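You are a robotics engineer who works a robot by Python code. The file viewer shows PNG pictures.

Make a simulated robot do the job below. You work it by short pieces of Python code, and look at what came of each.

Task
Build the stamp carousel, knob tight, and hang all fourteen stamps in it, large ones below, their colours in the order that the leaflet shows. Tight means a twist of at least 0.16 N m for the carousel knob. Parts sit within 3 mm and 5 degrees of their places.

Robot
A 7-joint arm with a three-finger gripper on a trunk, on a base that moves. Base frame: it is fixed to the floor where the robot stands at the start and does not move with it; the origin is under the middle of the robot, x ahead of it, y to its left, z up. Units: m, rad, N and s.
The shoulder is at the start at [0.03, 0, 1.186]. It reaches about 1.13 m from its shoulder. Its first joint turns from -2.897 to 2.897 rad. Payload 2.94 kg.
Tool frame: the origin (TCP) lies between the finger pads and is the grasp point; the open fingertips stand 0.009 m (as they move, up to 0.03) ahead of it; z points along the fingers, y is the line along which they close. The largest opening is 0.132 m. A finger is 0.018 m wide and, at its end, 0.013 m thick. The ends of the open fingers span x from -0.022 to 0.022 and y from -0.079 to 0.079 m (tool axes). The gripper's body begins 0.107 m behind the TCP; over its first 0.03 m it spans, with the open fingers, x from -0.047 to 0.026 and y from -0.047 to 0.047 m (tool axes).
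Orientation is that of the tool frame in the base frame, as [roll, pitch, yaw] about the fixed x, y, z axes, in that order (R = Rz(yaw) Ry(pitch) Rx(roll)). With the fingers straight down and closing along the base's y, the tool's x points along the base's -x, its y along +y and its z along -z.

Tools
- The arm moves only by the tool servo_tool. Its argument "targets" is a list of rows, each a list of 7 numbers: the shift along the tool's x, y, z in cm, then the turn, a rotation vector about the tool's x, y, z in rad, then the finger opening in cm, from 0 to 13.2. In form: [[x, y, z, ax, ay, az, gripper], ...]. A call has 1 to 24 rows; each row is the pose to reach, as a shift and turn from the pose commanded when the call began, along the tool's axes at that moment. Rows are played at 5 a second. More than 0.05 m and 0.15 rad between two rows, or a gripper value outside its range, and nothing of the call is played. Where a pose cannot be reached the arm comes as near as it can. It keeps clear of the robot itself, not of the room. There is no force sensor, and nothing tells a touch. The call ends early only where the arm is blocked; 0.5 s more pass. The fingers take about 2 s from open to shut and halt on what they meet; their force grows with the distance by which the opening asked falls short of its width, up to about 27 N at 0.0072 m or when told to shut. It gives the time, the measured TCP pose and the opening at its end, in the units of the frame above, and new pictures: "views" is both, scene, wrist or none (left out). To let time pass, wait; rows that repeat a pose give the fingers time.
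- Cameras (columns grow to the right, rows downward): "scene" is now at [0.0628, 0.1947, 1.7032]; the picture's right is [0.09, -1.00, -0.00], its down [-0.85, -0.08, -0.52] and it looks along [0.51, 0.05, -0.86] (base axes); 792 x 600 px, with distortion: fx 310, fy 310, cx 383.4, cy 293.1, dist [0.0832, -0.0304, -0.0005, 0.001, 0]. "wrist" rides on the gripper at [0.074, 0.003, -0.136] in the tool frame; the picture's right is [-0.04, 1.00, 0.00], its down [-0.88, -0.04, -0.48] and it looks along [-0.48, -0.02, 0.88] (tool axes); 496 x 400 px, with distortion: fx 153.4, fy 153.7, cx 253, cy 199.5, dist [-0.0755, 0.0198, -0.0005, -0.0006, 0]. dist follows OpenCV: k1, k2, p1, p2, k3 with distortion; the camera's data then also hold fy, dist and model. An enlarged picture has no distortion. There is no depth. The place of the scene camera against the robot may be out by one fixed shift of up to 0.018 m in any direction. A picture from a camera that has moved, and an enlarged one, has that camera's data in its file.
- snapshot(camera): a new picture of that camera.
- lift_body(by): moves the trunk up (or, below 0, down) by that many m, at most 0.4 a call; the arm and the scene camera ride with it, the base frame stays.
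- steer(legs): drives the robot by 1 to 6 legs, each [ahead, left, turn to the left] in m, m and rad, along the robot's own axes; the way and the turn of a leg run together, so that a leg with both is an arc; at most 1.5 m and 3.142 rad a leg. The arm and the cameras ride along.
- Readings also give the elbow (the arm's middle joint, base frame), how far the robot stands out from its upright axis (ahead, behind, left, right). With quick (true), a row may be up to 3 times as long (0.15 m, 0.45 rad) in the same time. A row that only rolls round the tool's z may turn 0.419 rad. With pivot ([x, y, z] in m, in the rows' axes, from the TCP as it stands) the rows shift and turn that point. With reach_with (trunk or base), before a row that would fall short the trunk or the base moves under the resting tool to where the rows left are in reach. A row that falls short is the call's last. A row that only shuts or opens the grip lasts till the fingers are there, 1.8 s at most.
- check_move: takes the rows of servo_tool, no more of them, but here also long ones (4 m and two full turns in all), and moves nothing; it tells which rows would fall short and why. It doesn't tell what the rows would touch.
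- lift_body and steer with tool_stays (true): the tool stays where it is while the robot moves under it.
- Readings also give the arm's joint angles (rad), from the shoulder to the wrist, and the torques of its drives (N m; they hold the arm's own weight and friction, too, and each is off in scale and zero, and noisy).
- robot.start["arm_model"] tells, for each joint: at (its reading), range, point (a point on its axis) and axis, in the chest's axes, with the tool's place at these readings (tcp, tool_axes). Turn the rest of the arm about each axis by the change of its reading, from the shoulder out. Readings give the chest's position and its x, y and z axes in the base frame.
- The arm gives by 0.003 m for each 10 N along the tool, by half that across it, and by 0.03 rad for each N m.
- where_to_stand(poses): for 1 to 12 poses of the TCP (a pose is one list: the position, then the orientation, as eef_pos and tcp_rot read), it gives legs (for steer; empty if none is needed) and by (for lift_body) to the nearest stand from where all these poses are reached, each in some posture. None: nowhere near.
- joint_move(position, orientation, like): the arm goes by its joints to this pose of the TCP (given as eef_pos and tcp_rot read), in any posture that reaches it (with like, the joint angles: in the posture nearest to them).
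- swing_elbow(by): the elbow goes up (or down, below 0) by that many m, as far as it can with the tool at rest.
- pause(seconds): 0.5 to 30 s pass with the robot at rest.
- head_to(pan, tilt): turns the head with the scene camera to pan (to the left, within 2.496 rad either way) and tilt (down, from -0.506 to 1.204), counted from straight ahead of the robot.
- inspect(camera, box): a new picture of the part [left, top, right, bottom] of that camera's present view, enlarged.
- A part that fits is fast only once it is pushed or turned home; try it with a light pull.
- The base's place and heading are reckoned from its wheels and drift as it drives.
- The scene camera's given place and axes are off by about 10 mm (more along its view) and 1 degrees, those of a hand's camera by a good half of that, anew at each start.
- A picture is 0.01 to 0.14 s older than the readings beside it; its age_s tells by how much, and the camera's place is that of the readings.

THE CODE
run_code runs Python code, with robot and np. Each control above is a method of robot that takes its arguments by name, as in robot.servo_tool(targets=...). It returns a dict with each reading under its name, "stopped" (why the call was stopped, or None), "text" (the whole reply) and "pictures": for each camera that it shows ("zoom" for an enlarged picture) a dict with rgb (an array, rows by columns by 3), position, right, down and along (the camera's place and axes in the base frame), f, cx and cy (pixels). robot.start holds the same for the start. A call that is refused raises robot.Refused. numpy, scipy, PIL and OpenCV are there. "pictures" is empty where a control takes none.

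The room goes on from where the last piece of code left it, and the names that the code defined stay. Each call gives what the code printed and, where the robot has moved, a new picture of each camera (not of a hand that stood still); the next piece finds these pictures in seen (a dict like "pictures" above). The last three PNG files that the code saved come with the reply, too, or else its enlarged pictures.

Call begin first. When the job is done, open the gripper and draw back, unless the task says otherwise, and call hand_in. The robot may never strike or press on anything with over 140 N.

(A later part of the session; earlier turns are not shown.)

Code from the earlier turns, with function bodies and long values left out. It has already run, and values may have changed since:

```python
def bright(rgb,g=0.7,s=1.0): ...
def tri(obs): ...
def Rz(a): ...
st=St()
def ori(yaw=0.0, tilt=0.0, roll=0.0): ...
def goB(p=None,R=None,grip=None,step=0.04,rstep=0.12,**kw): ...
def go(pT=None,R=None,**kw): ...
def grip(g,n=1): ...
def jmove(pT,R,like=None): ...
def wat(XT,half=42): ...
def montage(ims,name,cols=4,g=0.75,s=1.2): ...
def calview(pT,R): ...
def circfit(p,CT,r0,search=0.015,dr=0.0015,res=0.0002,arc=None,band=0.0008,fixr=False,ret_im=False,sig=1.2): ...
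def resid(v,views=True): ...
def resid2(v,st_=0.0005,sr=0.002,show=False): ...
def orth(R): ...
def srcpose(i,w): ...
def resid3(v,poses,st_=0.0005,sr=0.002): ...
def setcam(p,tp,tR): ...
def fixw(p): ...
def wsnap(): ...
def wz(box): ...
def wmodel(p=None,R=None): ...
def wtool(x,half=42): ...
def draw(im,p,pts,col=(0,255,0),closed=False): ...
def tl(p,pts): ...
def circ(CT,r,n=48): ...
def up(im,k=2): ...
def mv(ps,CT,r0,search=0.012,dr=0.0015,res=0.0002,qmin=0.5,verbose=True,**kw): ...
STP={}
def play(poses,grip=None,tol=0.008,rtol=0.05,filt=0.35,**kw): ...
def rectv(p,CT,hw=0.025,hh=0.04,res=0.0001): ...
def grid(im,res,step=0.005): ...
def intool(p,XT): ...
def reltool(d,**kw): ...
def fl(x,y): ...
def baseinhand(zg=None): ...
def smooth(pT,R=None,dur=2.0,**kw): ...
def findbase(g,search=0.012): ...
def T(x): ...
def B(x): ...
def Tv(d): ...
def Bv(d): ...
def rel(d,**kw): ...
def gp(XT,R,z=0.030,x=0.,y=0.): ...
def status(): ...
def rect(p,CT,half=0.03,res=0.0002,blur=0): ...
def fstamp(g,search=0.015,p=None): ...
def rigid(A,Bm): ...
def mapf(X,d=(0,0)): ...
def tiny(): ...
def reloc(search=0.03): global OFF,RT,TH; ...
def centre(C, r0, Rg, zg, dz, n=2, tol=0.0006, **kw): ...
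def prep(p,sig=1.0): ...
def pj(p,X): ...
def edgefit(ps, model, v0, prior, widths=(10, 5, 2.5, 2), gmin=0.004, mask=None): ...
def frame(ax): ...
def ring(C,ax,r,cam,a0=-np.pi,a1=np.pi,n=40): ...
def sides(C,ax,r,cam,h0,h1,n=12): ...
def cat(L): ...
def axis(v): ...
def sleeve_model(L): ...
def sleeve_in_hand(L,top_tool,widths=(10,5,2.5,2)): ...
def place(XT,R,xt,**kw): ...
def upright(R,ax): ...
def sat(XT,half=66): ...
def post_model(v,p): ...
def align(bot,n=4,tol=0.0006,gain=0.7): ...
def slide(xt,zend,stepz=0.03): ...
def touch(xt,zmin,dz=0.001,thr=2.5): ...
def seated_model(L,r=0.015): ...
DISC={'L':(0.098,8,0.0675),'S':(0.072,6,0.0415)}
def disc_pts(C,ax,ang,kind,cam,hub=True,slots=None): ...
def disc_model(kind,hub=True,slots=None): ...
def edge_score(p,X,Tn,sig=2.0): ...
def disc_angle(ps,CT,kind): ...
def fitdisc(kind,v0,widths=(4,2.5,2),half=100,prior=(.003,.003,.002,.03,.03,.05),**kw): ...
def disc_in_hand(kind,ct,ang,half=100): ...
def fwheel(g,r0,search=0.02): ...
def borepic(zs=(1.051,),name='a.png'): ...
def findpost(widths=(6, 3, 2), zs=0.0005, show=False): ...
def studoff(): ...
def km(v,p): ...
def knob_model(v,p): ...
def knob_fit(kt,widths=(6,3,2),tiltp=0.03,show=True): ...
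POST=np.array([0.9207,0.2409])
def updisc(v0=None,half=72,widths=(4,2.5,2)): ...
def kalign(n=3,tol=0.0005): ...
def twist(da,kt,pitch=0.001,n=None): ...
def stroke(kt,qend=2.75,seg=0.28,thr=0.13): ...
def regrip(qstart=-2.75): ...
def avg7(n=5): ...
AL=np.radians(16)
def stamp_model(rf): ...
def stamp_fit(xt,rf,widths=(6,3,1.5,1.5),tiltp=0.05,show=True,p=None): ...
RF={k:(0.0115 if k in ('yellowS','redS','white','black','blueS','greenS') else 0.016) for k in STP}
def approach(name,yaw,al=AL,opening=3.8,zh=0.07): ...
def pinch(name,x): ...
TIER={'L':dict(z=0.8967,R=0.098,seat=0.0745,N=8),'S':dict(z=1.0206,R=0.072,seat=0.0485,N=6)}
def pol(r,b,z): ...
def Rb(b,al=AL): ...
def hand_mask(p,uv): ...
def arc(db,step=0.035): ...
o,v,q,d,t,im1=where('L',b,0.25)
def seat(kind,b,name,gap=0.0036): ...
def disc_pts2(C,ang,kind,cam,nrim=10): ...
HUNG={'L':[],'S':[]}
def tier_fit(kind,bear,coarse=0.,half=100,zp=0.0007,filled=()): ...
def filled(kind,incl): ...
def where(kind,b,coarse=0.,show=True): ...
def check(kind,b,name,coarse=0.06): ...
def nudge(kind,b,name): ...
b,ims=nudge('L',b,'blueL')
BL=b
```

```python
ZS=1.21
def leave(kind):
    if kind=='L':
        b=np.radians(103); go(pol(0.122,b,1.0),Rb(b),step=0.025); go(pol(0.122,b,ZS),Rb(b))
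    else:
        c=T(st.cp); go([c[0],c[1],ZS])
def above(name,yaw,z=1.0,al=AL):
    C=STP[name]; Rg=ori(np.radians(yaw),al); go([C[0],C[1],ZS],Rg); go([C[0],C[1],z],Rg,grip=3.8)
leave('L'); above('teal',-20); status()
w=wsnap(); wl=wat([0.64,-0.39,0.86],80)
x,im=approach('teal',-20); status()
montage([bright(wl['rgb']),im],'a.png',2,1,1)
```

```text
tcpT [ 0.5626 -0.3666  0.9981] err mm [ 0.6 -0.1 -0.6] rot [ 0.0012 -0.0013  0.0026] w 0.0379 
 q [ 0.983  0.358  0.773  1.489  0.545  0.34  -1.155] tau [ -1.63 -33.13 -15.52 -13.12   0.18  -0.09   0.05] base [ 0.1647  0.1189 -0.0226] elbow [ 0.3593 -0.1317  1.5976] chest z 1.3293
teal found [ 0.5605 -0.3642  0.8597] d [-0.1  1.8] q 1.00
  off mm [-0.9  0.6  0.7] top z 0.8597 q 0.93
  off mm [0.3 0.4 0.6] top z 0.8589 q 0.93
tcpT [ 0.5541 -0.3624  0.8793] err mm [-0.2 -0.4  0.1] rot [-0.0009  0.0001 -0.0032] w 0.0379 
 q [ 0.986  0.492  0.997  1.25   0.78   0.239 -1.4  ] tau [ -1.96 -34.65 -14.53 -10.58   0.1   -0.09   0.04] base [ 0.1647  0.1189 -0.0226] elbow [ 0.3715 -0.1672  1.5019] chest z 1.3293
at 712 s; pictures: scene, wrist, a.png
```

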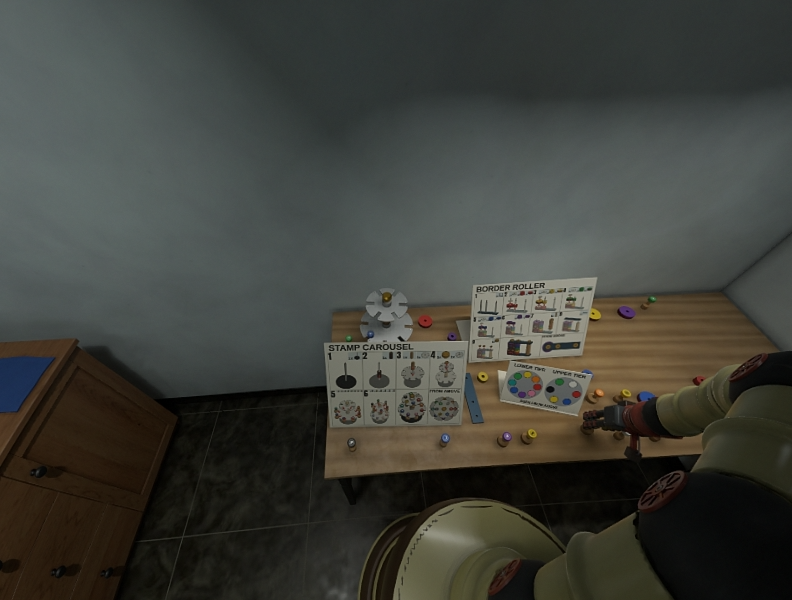

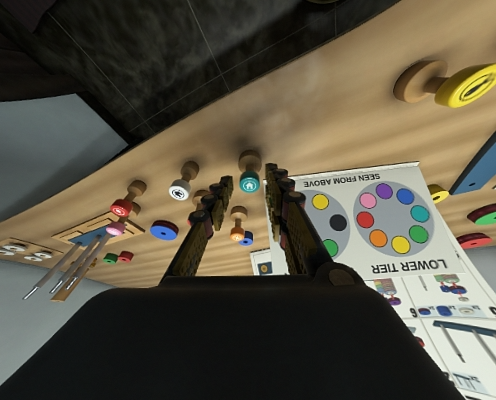

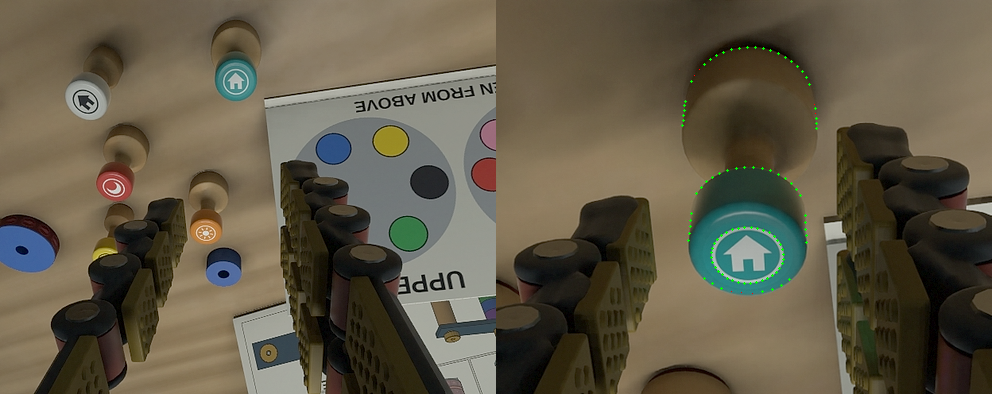

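```python
def hang(kind,name,x,b,brel,near=False,al=AL):
    t_=TIER[kind]; rf=RF[name]
    x,ax,im0=pinch(name,x)
    r0=t_['R']+rf+0.010
    if near: rel([0,0,0.07],step=0.02)
    else:
        c=T(st.cp); go([c[0],c[1],ZS]); go(pol(r0+0.008,b,ZS),Rb(b,al))
    place(pol(r0,b,t_['z']+0.06),Rb(b,al),x,step=0.035)
    x,ax,v,q,p,im1=stamp_fit(x,rf); assert q>0.5 and np.linalg.norm(v[3:])<0.06; st.held=(x,ax,rf)
    o,v,q,d,t,im2=where(kind,b,0.15); b=v[3]; assert q>0.6
    place(pol(r0-0.002,b,t_['z']+0.0235),Rb(b,al),x,step=0.012)
    o,v,q,d,t,im=where(kind,b); b=v[3]; assert q>0.6 and abs(o[1])<0.004 and abs(o[2]-0.009)<0.004
    rel(d*(t_['R']+0.010-o[0])-t*o[1]+np.array([0,0,0.009-o[2]]),step=0.006)
    o,v,q,d,t,im=where(kind,b); b=v[3]; assert q>0.6 and abs(o[1])<0.0028 and abs(o[2]-0.009)<0.0035
    if abs(o[1])>0.0008: rel(-0.7*t*o[1])
    else: o[1]=o[1]
    rel(d*(t_['seat']+0.003-o[0])+np.array([0,0,0.6*(0.009-o[2])]),step=0.005)
    o,v,q,d,t,im=where(kind,b,0.05); b=v[3]; assert q>0.6 and abs(o[1])<0.0025
    x2,ax2,vs,qs,p,im3=stamp_fit(x,rf,show=False); assert np.linalg.norm(x2-x)<0.0015 and np.linalg.norm(ax2-ax)<0.04,(x2,ax2)
    if o[0]<t_['seat']+0.001: rel(d*(t_['seat']+0.002-o[0]))
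    if brel is not None and abs(brel-b)>0.02:
        arc(brel+np.sign(brel-b)*0.001/o[0]-b-o[1]/o[0]); b=brel
    b,ims=seat(kind,b,name)
    h=st.hung
    if abs(h['r']-t_['seat'])>0.0016 and abs(h['top']-0.014)<0.0015 and h['lean']<0.04: print(' nudging'); b,ims=nudge(kind,b,name)
    return b,[im1,im2]+ims
BL,ims=hang('L','teal',x,BL-np.pi/4,np.radians(125.5)); montage(ims,'a.png',4,1,1)
```

```text
stamp [ 0.5614 -0.3646  0.8745] lean [-0.002 -0.009] in tool [-0.0011  0.      0.0208] q 0.92 ring 1.00
  width 0.0236 0.0236
 stamp [0.9388 0.3628 0.9591] lean [-0.011  0.006] in tool [-0.0009  0.      0.0204] q 0.89 ring 1.00
  slot 79.6 deg centre [0.9206 0.2421 0.8964] q 0.91 | r,lat,gap mm [121.7   3.2  48.7]
  slot 82.1 deg centre [0.9214 0.2411 0.896 ] q 0.89 | r,lat,gap mm [121.6  -5.1   9.5]
Traceback (most recent call last):
  File "code81", line 27, in <module>
    BL,ims=hang('L','teal',x,BL-np.pi/4,np.radians(125.5)); montage(ims,'a.png',4,1,1)
           ~~~~^^^^^^^^^^^^^^^^^^^^^^^^^^^^^^^^^^^^^^^^^^^
  File "code81", line 12, in hang
    o,v,q,d,t,im=where(kind,b); b=v[3]; assert q>0.6 and abs(o[1])<0.004 and abs(o[2]-0.009)<0.004
                                               ^^^^^^^^^^^^^^^^^^^^^^^^^^^^^^^^^^^^^^^^^^^^^^^^^^^
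AssertionError
at 727 s; pictures: scene, wrist, 1021_zoom.png, 1022_zoom.png, 1024_zoom.png
```

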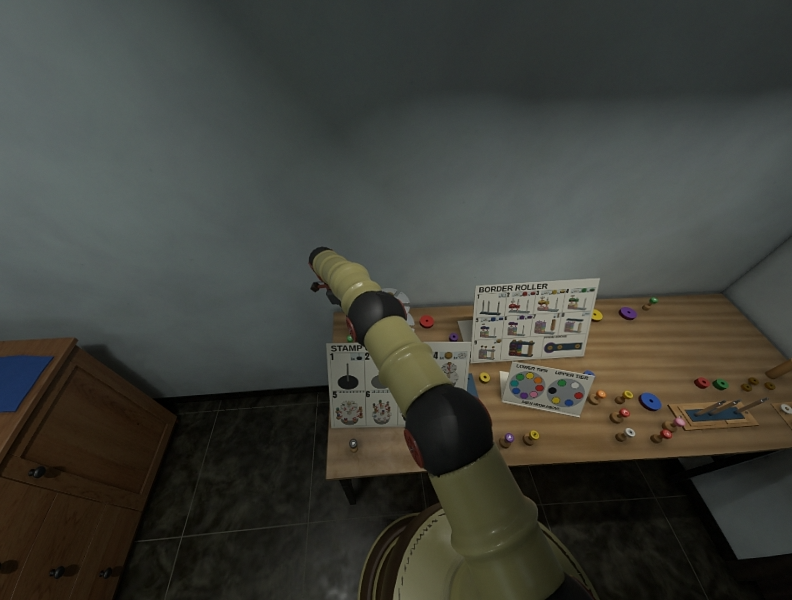

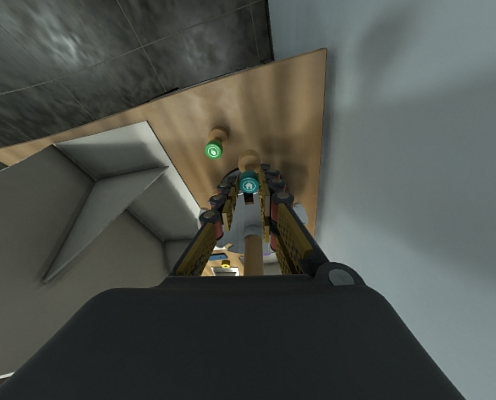

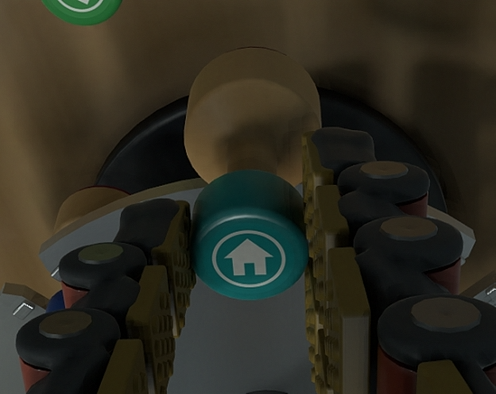

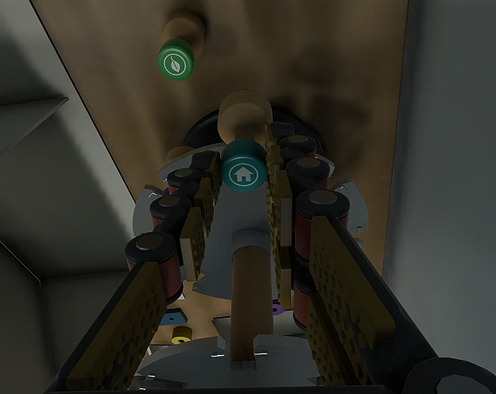

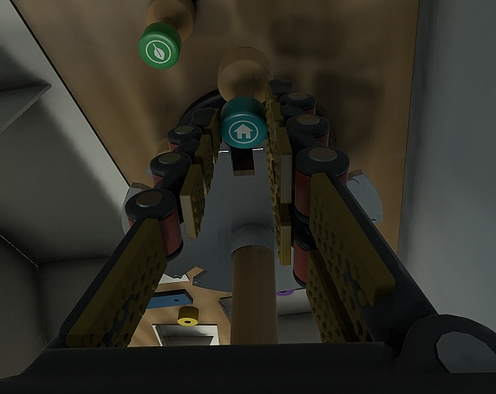

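```python
def bring(kind,name,x,b,near=False,al=AL):
    t_=TIER[kind]; rf=RF[name]
    x,ax,im0=pinch(name,x)
    r0=t_['R']+rf+0.009
    if near: rel([0,0,0.07],step=0.02)
    else:
        c=T(st.cp); go([c[0],c[1],ZS]); go(pol(r0+0.008,b,ZS),Rb(b,al))
    place(pol(r0+0.002,b,t_['z']+0.07),Rb(b,al),x,step=0.035)
    place(pol(r0,b,t_['z']+0.0235),Rb(b,al),x,step=0.015)
    x,ax,v,q,p,im1=stamp_fit(x,rf); assert q>0.5 and np.linalg.norm(v[3:])<0.06; st.held=(x,ax,rf)
    return im1
def insert(kind,name,b,brel,al=AL,coarse=0.12):
    t_=TIER[kind]; x,ax,rf=st.held
    o,v,q,d,t,im2=where(kind,b,coarse); b=v[3]; assert q>0.6 and abs(o[1])<0.015 and abs(o[2]-0.009)<0.004
    goB(st.cp+Bv(d*(t_['R']+0.010-o[0])-t*o[1]+np.array([0,0,0.009-o[2]])),step=0.006)
    o,v,q,d,t,im=where(kind,b,0.04); b=v[3]; assert q>0.6 and abs(o[1])<0.003 and abs(o[2]-0.009)<0.0035
    if abs(o[1])>0.0008: rel(-0.7*t*o[1])
    rel(d*(t_['seat']+0.003-o[0])+np.array([0,0,0.6*(0.009-o[2])]),step=0.005)
    o,v,q,d,t,im=where(kind,b,0.05); b=v[3]; assert q>0.6 and abs(o[1])<0.0025
    x2,ax2,vs,qs,p,im3=stamp_fit(x,rf,show=False); assert np.linalg.norm(x2-x)<0.0015 and np.linalg.norm(ax2-ax)<0.04,(x2,ax2)
    if o[0]<t_['seat']+0.001: rel(d*(t_['seat']+0.002-o[0]))
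    if brel is not None and abs(brel-b)>0.02:
        arc(brel+np.sign(brel-b)*0.0005/o[0]-b-o[1]/o[0]); b=brel
    b,ims=seat(kind,b,name)
    h=st.hung
    if abs(h['r']-t_['seat'])>0.0016 and abs(h['top']-0.014)<0.0015 and h['lean']<0.04: print(' nudging'); b,ims=nudge(kind,b,name)
    return b,[im2]+ims
BL,ims=insert('L','teal',np.radians(82.1),np.radians(125)); montage(ims,'a.png',4,1,1)
```

```text
slot 82.0 deg centre [0.9214 0.241  0.8959] q 0.87 | r,lat,gap mm [121.6  -5.1   9.6]
  slot 81.8 deg centre [0.9204 0.2413 0.8967] q 0.86 | r,lat,gap mm [107.8  -0.3   8.7]
  slot 81.9 deg centre [0.9212 0.2408 0.897 ] q 0.92 | r,lat,gap mm [77.4 -0.2  9.1]
  slot 124.5 deg centre [0.9206 0.2416 0.8966] q 0.94 | r,lat,gap mm [78.2  1.3  9.5]
  slot 124.6 deg centre [0.9204 0.2419 0.897 ] q 0.92 | r,lat,gap mm [74.   0.7  3.3]
 HUNG teal slot 124.5 deg r 73.2 (73.4) lat 0.9 top 14.4 mm lean [-0.  0.] q 0.90 0.88 centre [0.9204 0.2415 0.8965]
at 741 s; pictures: scene, wrist, a.png
```

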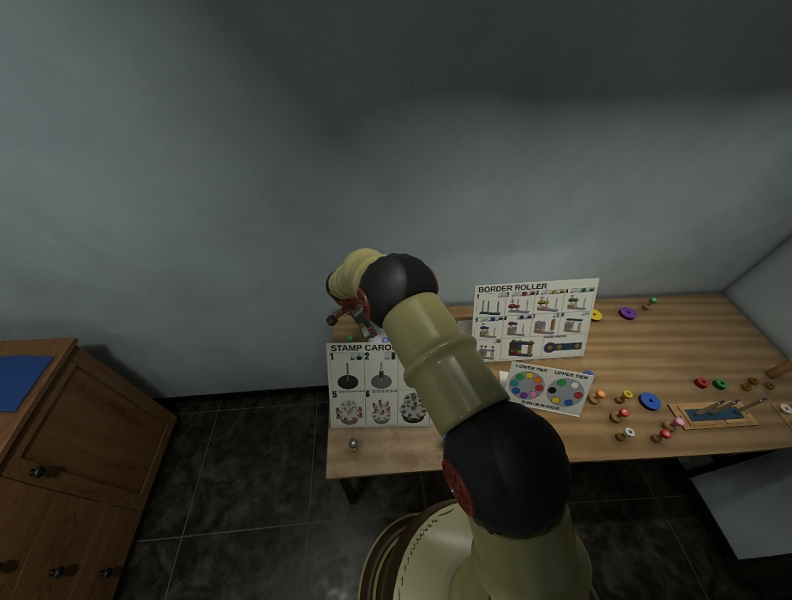

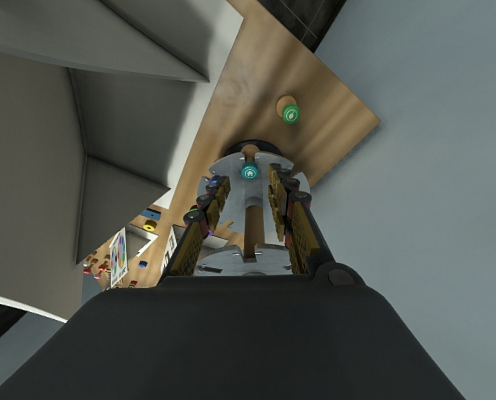

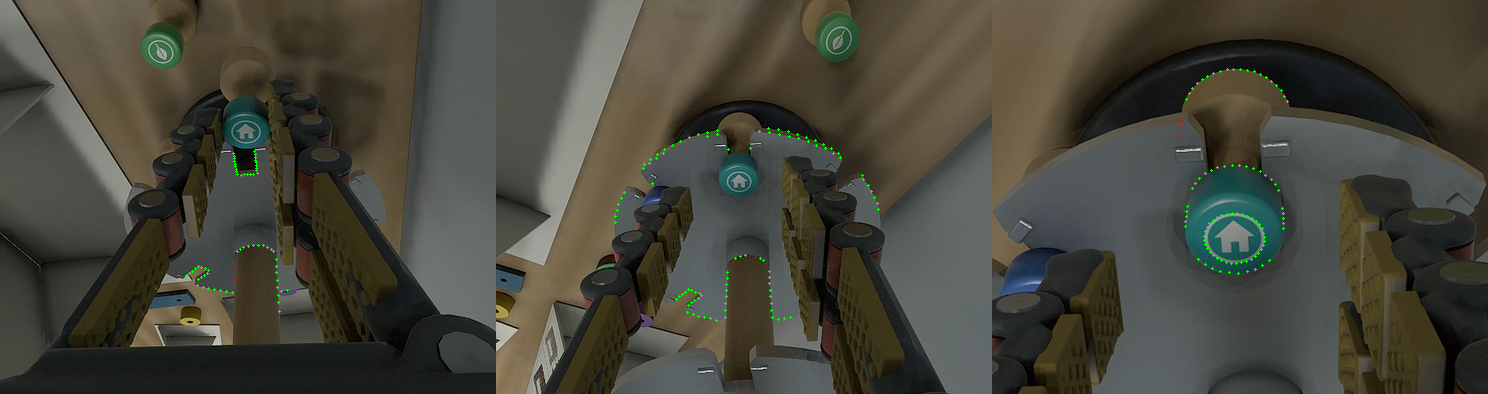

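```python
bb=np.radians(103); go(pol(0.135,bb,0.985),Rb(bb),step=0.025)
x,im=approach('greenL',-80)
im1=bring('L','greenL',x,BL-np.pi/4,near=True)
BL,ims=insert('L','greenL',BL-np.pi/4,np.radians(125)); out=[im1]+ims[1:]
leave('L'); above('yellowL',-100); x,im=approach('yellowL',-100); status()
montage(out+[im],'a.png',4,1,1)
```

```text
greenL found [0.8954 0.384  0.8597] d [0.8 2.2] q 1.00
  off mm [-1.7  0.3  0.9] top z 0.8593 q 0.88
  off mm [-0.4 -0.   0.4] top z 0.8587 q 0.90
 stamp [0.896  0.3834 0.8744] lean [-0.002 -0.001] in tool [-0.0021  0.0001  0.0204] q 0.82 ring 1.00
  width 0.0231 0.0231
 stamp [0.9439 0.3615 0.9203] lean [ 0.002 -0.003] in tool [-0.002   0.0001  0.0201] q 0.83 ring 1.00
  slot 79.6 deg centre [0.9201 0.2412 0.8957] q 0.96 | r,lat,gap mm [122.7  -1.5  10.5]
  slot 79.5 deg centre [0.921  0.2416 0.8966] q 0.97 | r,lat,gap mm [106.9   1.    7.8]
  slot 79.6 deg centre [0.9208 0.2417 0.8967] q 0.92 | r,lat,gap mm [77.6 -0.2  9.2]
  slot 124.8 deg centre [0.9207 0.2412 0.8967] q 0.98 | r,lat,gap mm [77.7  1.6  9.4]
  slot 125.2 deg centre [0.9207 0.2413 0.8968] q 0.95 | r,lat,gap mm [75.3 -0.4  4.3]
  slot 125.3 deg centre [0.9206 0.2409 0.8968] q 0.97 | r,lat,gap mm [74.4 -0.1  4.1]
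 HUNG greenL slot 125.1 deg r 73.9 (74.4) lat -0.8 top 14.7 mm lean [-0.1  0. ] q 0.92 0.88 centre [0.921  0.242  0.8974]
yellowL found [ 0.5392 -0.1684  0.8597] d [0.2 2.9] q 1.00
  off mm [-1.4  0.4  0. ] top z 0.8595 q 0.92
  off mm [-0.5  0.2  0.3] top z 0.8594 q 0.92
tcpT [ 0.5412 -0.1618  0.8788] err mm [ 0.6 -0.2 -0.2] rot [ 0.0017 -0.0021 -0.001 ] w 0.0382 
 q [ 0.51   0.124  1.384  1.356 -0.993  0.309  2.175] tau [ -1.2  -24.57 -13.58  -8.07  -0.06   0.29  -0.01] base [ 0.1647  0.1189 -0.0226] elbow [ 0.4161 -0.0101  1.5244] chest z 1.3301
at 784 s; pictures: scene, wrist, a.png
```

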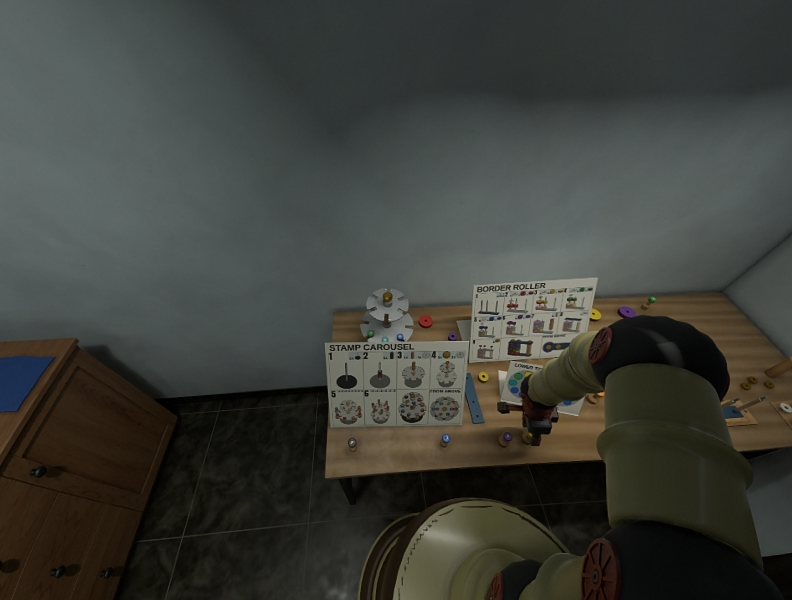

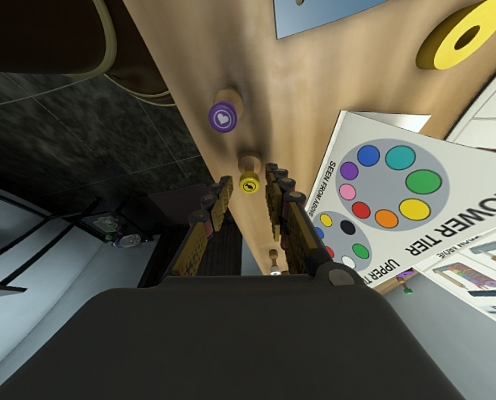

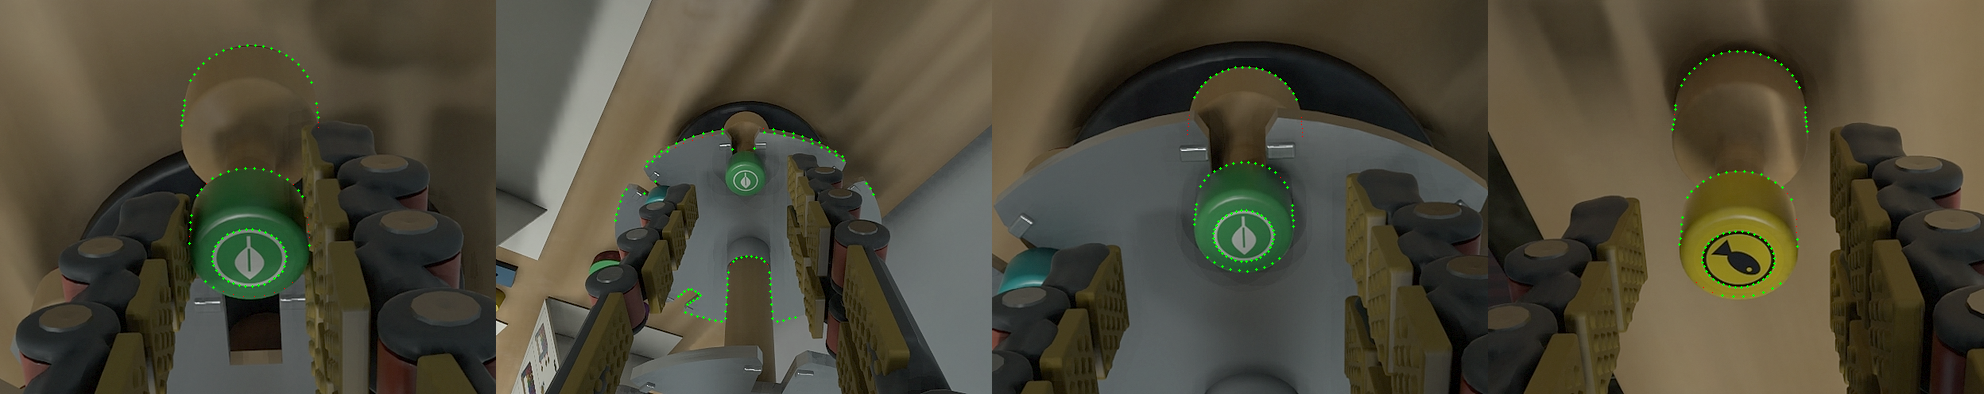

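```python
POST=np.array([0.9207,0.2413])
im1=bring('L','yellowL',x,BL-np.pi/4)
BL,ims=insert('L','yellowL',BL-np.pi/4,np.radians(125)); out=ims[2:]
leave('L'); go([0.62,-0.43,ZS],ori(np.radians(-20),0),grip=13.2); go([0.70,-0.44,1.06],ori(0,0)); wa=wat([0.65,-0.40,0.87],60)
go([0.66,-0.54,1.04],ori(np.radians(70),0.1)); wb=wat([0.65,-0.40,0.87],60); status()
montage(out+[bright(wa['rgb']),bright(wb['rgb'])],'a.png',4,1,1)
```

```text
stamp [ 0.5387 -0.1693  0.8752] lean [-0.006  0.   ] in tool [-0.0018  0.0001  0.0201] q 0.82 ring 1.00
  width 0.0232 0.0232
 stamp [0.9421 0.362  0.9191] lean [-0.004 -0.001] in tool [-0.0019  0.      0.0203] q 0.82 ring 1.00
  slot 80.2 deg centre [0.9206 0.2407 0.8954] q 0.98 | r,lat,gap mm [123.2  -0.7   9.8]
  slot 80.0 deg centre [0.9205 0.2415 0.8966] q 0.96 | r,lat,gap mm [107.2   0.3   7.8]
  slot 80.2 deg centre [0.9216 0.242  0.8957] q 0.94 | r,lat,gap mm [76.5  1.4  8.2]
  slot 124.0 deg centre [0.9204 0.2413 0.8971] q 0.94 | r,lat,gap mm [76.6  0.4  7.7]
  slot 124.0 deg centre [0.9213 0.2414 0.8971] q 0.93 | r,lat,gap mm [75.5  0.8  4.3]
  slot 124.0 deg centre [0.9202 0.2412 0.8962] q 0.93 | r,lat,gap mm [74.3  0.2  4.2]
 HUNG yellowL slot 124.2 deg r 73.7 (73.7) lat -0.5 top 14.1 mm lean [ 0.1 -0.2] q 0.92 0.85 centre [0.9198 0.2418 0.8959]
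tcpT [ 0.6607 -0.5396  1.0379] err mm [ 0.5  0.3 -1.4] rot [ 0.     -0.0019 -0.    ] w 0.132 
 q [ 0.965  1.059  0.279  0.693  0.089  1.164 -2.246] tau [ -1.62 -49.82 -18.06 -18.08   0.03   0.31   0.01] base [ 0.1647  0.1189 -0.0226] elbow [ 0.429  -0.2372  1.4579] chest z 1.3357
at 828 s; pictures: scene, wrist, a.png
```

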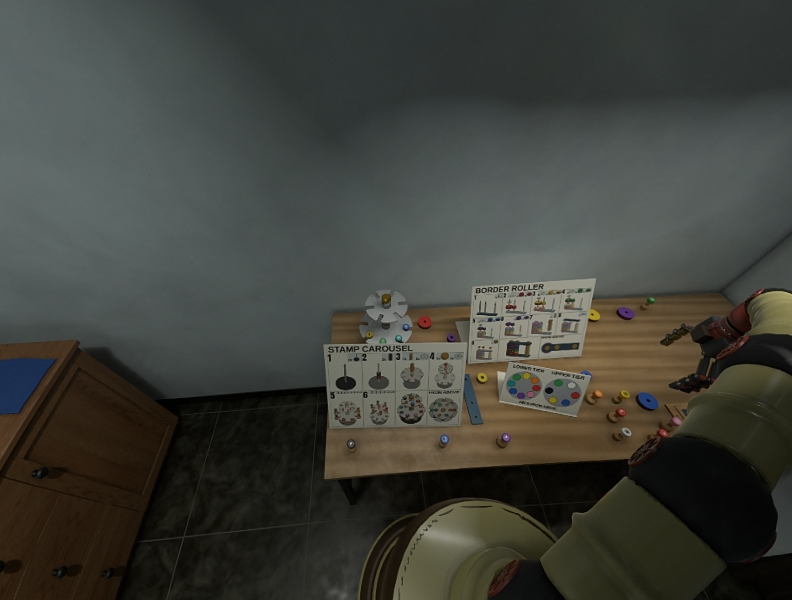

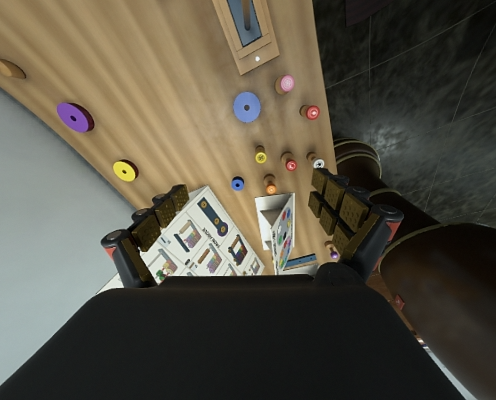

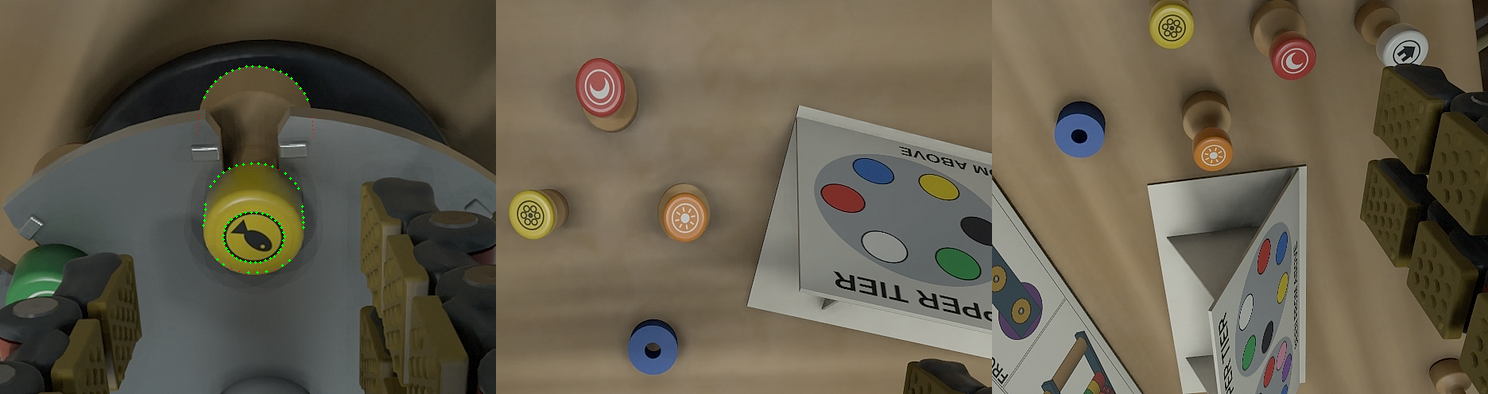

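```python
for a_,b_ in [((798-496,290),(1210-992,307)),((799-496,106),(1305-992,166)),((747-496,307),(1147-992,184))]:
    X,e=tri([(wa,a_),(wb,b_)]); print(T(X),e)
print(STP['orange'],fstamp(STP['orange'],0.01,wa)['C'])
```

```text
[ 0.68   -0.3797  0.9332] [0.0008621448999427603, 0.0008621448999427874]
[ 0.602  -0.3602  0.8046] [0.0001464317026445865, 0.00014643170264468672]
[ 0.713  -0.3872  0.8026] [0.0009361358673914151, 0.0009361358673915342]
[ 0.6546 -0.43    0.8597] [ 0.6546 -0.428   0.8597]
at 828 s; pictures: none, as the robot has not moved
```

```python
def cycleL(name,yaw,brel=125,first=False):
    global BL
    if not first: leave('L'); above(name,yaw)
    x,im=approach(name,yaw)
    im1=bring('L',name,x,BL-np.pi/4)
    BL,ims=insert('L',name,BL-np.pi/4,None if brel is None else np.radians(brel)); return ims[1:]
go([0.65,-0.45,1.02],ori(np.radians(70),AL),grip=3.8)
out=cycleL('orange',70,first=True); montage(out,'a.png',4,1,1)
out+=cycleL('redL',-50); montage(out,'a.png',4,1,1)
```

```text
orange found [ 0.6547 -0.4268  0.8597] d [0.  3.2] q 1.00
  off mm [ 0.8 -1.1  0.3] top z 0.8601 q 0.91
  off mm [-0.4 -0.6 -0.2] top z 0.8592 q 0.88
 stamp [ 0.6547 -0.4268  0.8754] lean [-0.007 -0.   ] in tool [-0.0022  0.0001  0.0197] q 0.81 ring 1.00
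  width 0.0237 0.0237
 stamp [0.9451 0.3618 0.9193] lean [ 0.003 -0.005] in tool [-0.0021  0.0001  0.0199] q 0.86 ring 1.00
  slot 78.9 deg centre [0.9198 0.2405 0.8954] q 0.94 | r,lat,gap mm [124.   -1.3   9.8]
  slot 78.6 deg centre [0.9197 0.2412 0.8963] q 0.92 | r,lat,gap mm [107.2  -0.2   8.7]
  slot 79.0 deg centre [0.9199 0.241  0.8967] q 0.89 | r,lat,gap mm [76.3 -0.3  8.8]
  slot 124.4 deg centre [0.9197 0.2414 0.8964] q 0.94 | r,lat,gap mm [76.4  1.4  9.5]
  slot 124.6 deg centre [0.9203 0.2418 0.8966] q 0.94 | r,lat,gap mm [73.9  0.3  4.5]
 HUNG orange slot 124.8 deg r 72.8 (73.4) lat 0.0 top 14.8 mm lean [-0.   0.1] q 0.91 0.90 centre [0.9201 0.2415 0.8969]
redL found [ 0.5951 -0.4671  0.8597] d [0.1 2.9] q 1.00
  off mm [-0.6  0.7  0.7] top z 0.8599 q 0.88
 stamp [ 0.5947 -0.4678  0.8738] lean [-0.003 -0.012] in tool [-0.0025 -0.      0.0214] q 0.85 ring 1.00
  width 0.0231 0.0231
 stamp [0.9432 0.3637 0.9201] lean [-0.014 -0.   ] in tool [-0.0021 -0.      0.0207] q 0.79 ring 1.00
  slot 79.8 deg centre [0.9194 0.2398 0.8952] q 0.98 | r,lat,gap mm [126.2  -1.9  10.9]
  slot 79.4 deg centre [0.92   0.2419 0.8961] q 0.90 | r,lat,gap mm [105.8   0.5   7.4]
  slot 79.6 deg centre [0.92   0.2416 0.8973] q 0.92 | r,lat,gap mm [76.9 -0.1  7.9]
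  slot 125.8 deg centre [0.9209 0.2421 0.8969] q 0.90 | r,lat,gap mm [76.9  0.3  8.7]
  slot 125.7 deg centre [0.9202 0.2407 0.8968] q 0.93 | r,lat,gap mm [74.3  0.4  4.8]
 HUNG redL slot 126.0 deg r 73.6 (74.1) lat 0.3 top 14.6 mm lean [ 0.  -0.1] q 0.86 0.88 centre [0.9205 0.2415 0.8974]
at 915 s; pictures: scene, wrist, a.png
```

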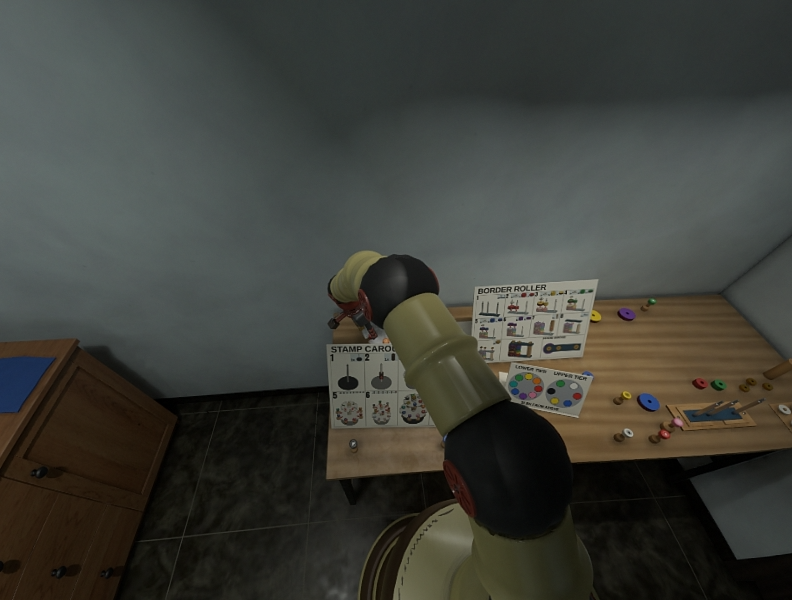

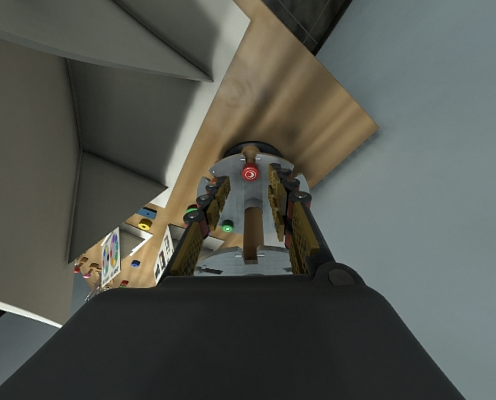

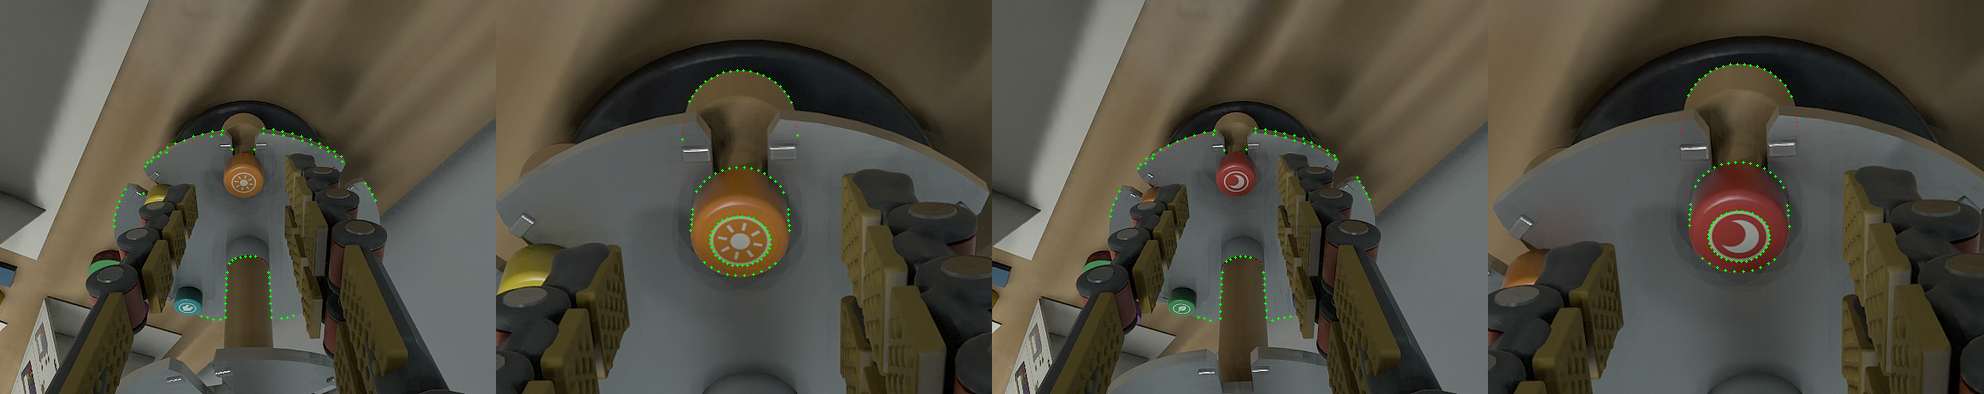

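```python
for k in ['pink','redS','white','yellowS','purple','blueS','black']: STP[k][1]+=0.0025
out=cycleL('pink',-62); montage(out,'a.png',4,1,1)
out+=cycleL('purple',-100,110); montage(out,'a.png',4,1,1)
```

```text
pink found [ 0.5627 -0.6141  0.8597] d [ 0.2 -0.1] q 1.00
  off mm [-0.7 -0.1  0.8] top z 0.8593 q 0.81
 stamp [ 0.5629 -0.6148  0.8749] lean [ 0.    -0.004] in tool [-0.0025 -0.0001  0.0208] q 0.87 ring 1.00
  width 0.0236 0.0236
 stamp [0.9394 0.362  0.9212] lean [-0.007  0.002] in tool [-0.0023 -0.0001  0.0205] q 0.84 ring 1.00
  slot 80.8 deg centre [0.9198 0.2399 0.8953] q 1.00 | r,lat,gap mm [123.6   0.1  11.9]
  slot 80.7 deg centre [0.92   0.241  0.8958] q 0.94 | r,lat,gap mm [108.    1.    8.9]
  slot 80.8 deg centre [0.9201 0.2414 0.8967] q 0.90 | r,lat,gap mm [76.2 -0.5  8.6]
  slot 124.5 deg centre [0.9207 0.2408 0.8968] q 0.94 | r,lat,gap mm [76.7  1.4  8.2]
  slot 124.6 deg centre [0.9202 0.2414 0.8968] q 0.90 | r,lat,gap mm [74.4 -0.   3.3]
 HUNG pink slot 124.6 deg r 74.5 (75.0) lat 0.5 top 14.7 mm lean [-0.  0.] q 0.89 0.88 centre [0.9207 0.2413 0.896 ]
purple found [ 0.5332 -0.094   0.8597] d [-0.6 -0.5] q 1.00
  off mm [ 0.3 -0.1 -0.4] top z 0.8589 q 0.88
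 stamp [ 0.5335 -0.0929  0.8758] lean [-0.006 -0.001] in tool [-0.0011  0.      0.0196] q 0.84 ring 1.00
  width 0.0237 0.0237
 stamp [0.9426 0.3626 0.9199] lean [0.002 0.001] in tool [-0.0013  0.      0.0199] q 0.85 ring 1.00
  slot 79.6 deg centre [0.9201 0.2394 0.8952] q 0.98 | r,lat,gap mm [125.2   0.1  10.6]
  slot 79.4 deg centre [0.9202 0.2411 0.8962] q 0.98 | r,lat,gap mm [106.2  -0.4   7.3]
  slot 79.9 deg centre [0.921  0.2412 0.8968] q 0.96 | r,lat,gap mm [76.1  0.2  7.3]
  slot 110.2 deg centre [0.9207 0.2415 0.8963] q 0.90 | r,lat,gap mm [78.5 -0.3  9.1]
  slot 110.3 deg centre [0.9209 0.2418 0.8968] q 0.94 | r,lat,gap mm [74.1  0.9  3.8]
 HUNG purple slot 110.3 deg r 73.9 (74.1) lat 0.5 top 14.4 mm lean [ 0.  -0.1] q 0.91 0.86 centre [0.9207 0.2417 0.8968]
at 1009 s; pictures: scene, wrist, a.png
```

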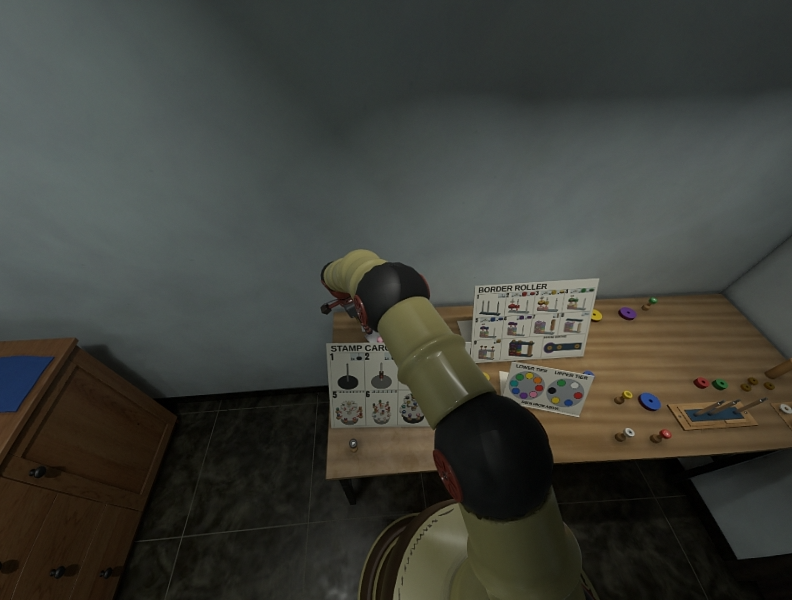

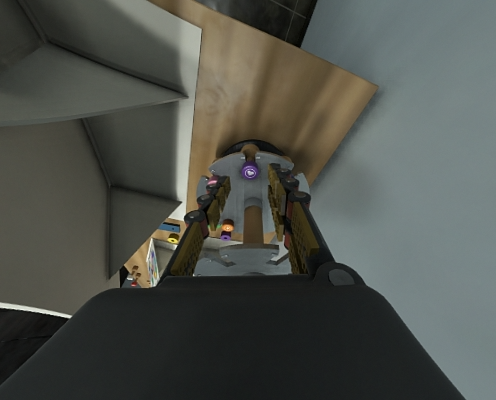

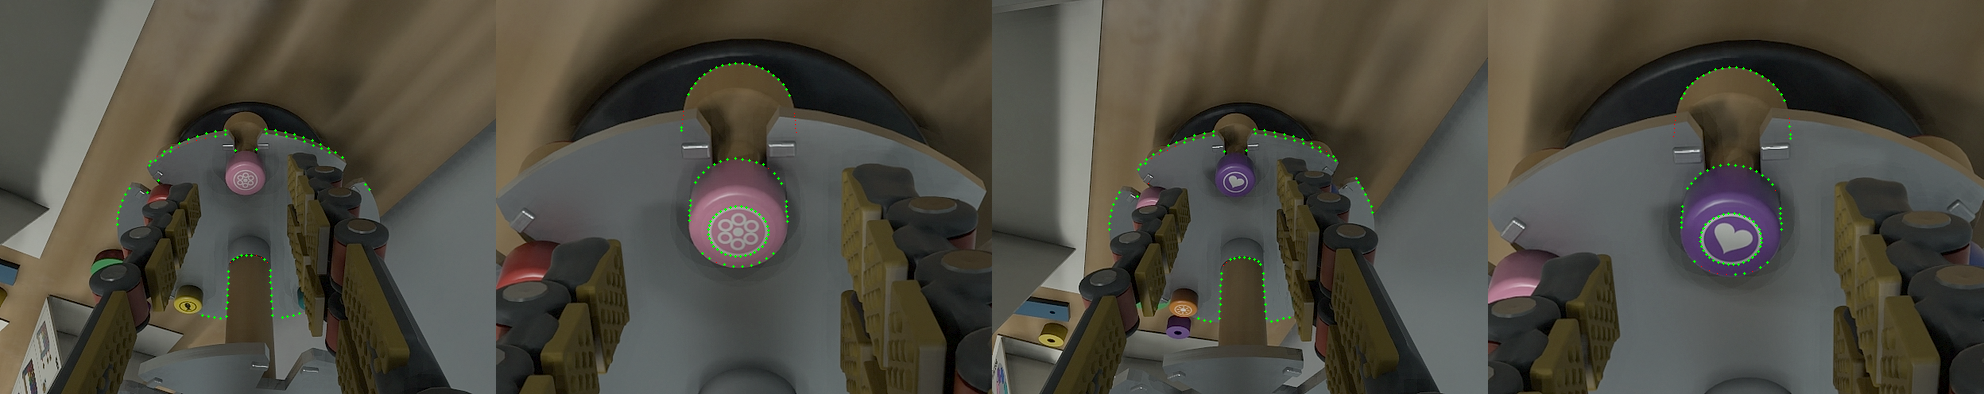

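```python
leave('L'); bb=np.radians(100); go(pol(0.04,bb,1.15),Rb(bb),grip=13.2)
v,q,p,im=tier_fit('S',bb,np.pi/6,half=110); print(v,np.degrees(v[3]),q); BU=v[3]
if BU<np.radians(80): BU+=np.pi/3
print(np.degrees(BU)); leave('S')
above('yellowS',-52); x,im2=approach('yellowS',-52); status()
montage([up(im),im2],'a.png',2,1,1)
```

```text
[0.9209 0.2417 1.0205 1.4207] 81.39927376758807 0.8877005347593583
81.39927376758807
yellowS found [ 0.6503 -0.5103  0.8597] d [ 0.1 -0.7] q 1.00
  off mm [-0.6 -0.3  0.4] top z 0.8593 q 0.82
tcpT [ 0.6445 -0.5034  0.8786] err mm [-0.7  0.8 -0.3] rot [-0.0027 -0.0008  0.0027] w 0.0374 
 q [ 0.929  0.906  0.592  0.995  0.03   0.363 -0.073] tau [ -1.73 -45.83 -16.47 -15.23   0.13  -0.68   0.04] base [ 0.1647  0.1189 -0.0226] elbow [ 0.4315 -0.2078  1.445 ] chest z 1.3309
at 1028 s; pictures: scene, wrist, a.png
```

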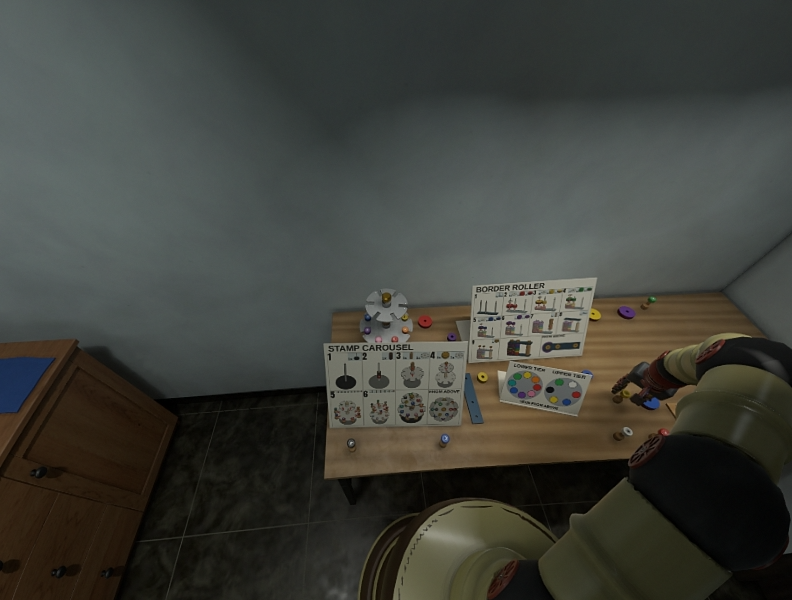

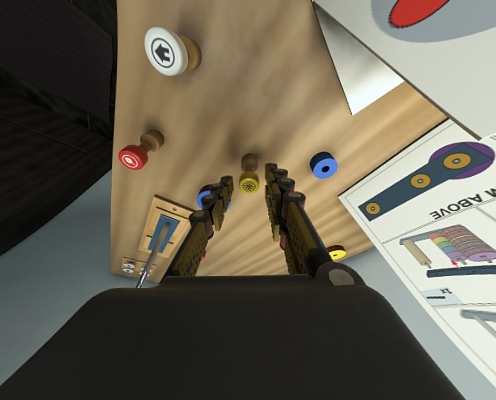

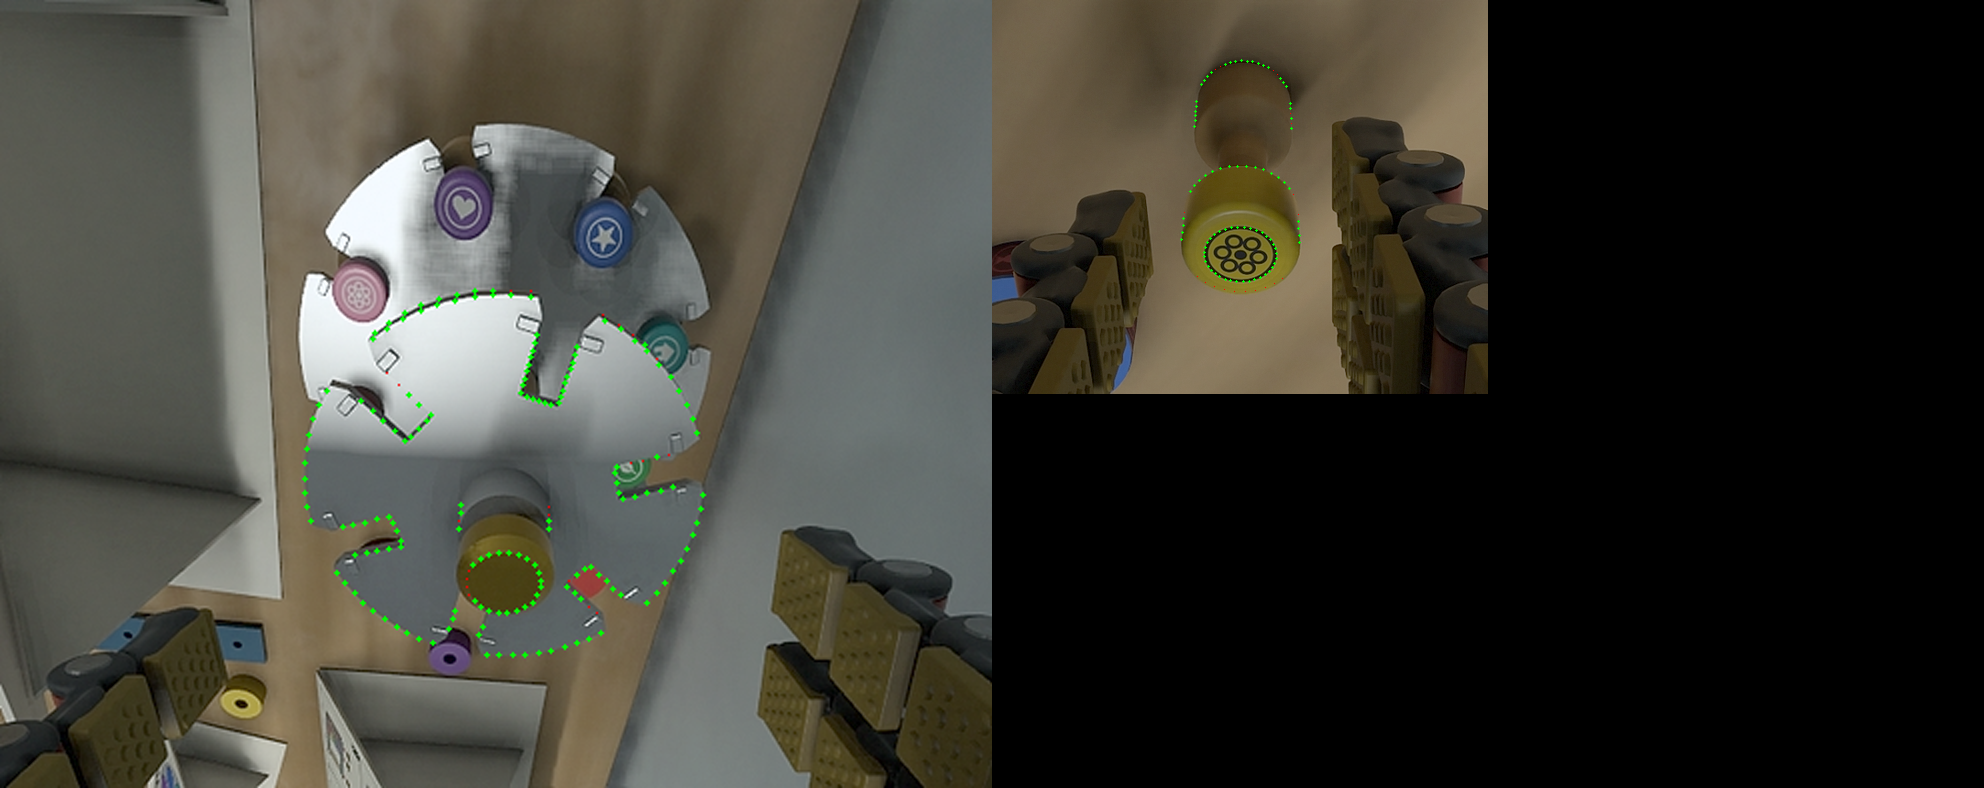

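```python
im1=bring('S','yellowS',x,BU)
BU,ims=insert('S','yellowS',BU,np.radians(150)); status(); montage([im1]+ims,'a.png',4,1,1)
```

```text
stamp [ 0.6499 -0.5115  0.8759] lean [-0.008 -0.014] in tool [-0.0021 -0.      0.021 ] q 0.85 ring 1.00
  width 0.0234 0.0234
 stamp [0.9344 0.3319 1.0435] lean [-0.019 -0.004] in tool [-0.0021 -0.      0.0209] q 0.84 ring 1.00
  slot 81.8 deg centre [0.921  0.2419 1.0212] q 0.96 | r,lat,gap mm [91.1 -1.   8.3]
  slot 81.8 deg centre [0.9207 0.2418 1.0214] q 0.98 | r,lat,gap mm [82.   0.4  7.9]
  slot 81.7 deg centre [0.9208 0.242  1.0206] q 0.92 | r,lat,gap mm [50.8  0.6  9.6]
  slot 148.6 deg centre [0.9201 0.2413 1.0203] q 0.93 | r,lat,gap mm [51.7  1.2  9.5]
  slot 148.6 deg centre [0.9209 0.2418 1.021 ] q 0.97 | r,lat,gap mm [49.   1.1  4.3]
  slot 148.7 deg centre [0.9208 0.2411 1.0208] q 0.93 | r,lat,gap mm [47.9  0.2  3.8]
 HUNG yellowS slot 149.1 deg r 48.6 (48.3) lat 0.0 top 13.6 mm lean [ 0.2 -0.1] q 0.89 0.90 centre [0.9209 0.2416 1.0205]
tcpT [0.8647 0.2768 1.0933] err mm [ 0.2  0.8 -0.2] rot [-0.0004  0.0004 -0.0012] w 0.0452 
 q [-0.335  0.408  0.609  1.326 -0.358  0.634  1.119] tau [ -1.62 -37.62 -16.44 -16.36  -0.2   -0.24  -0.03] base [ 0.1647  0.1189 -0.0226] elbow [0.4848 0.2098 1.6135] chest z 1.3249
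at 1060 s; pictures: scene, wrist, a.png
```

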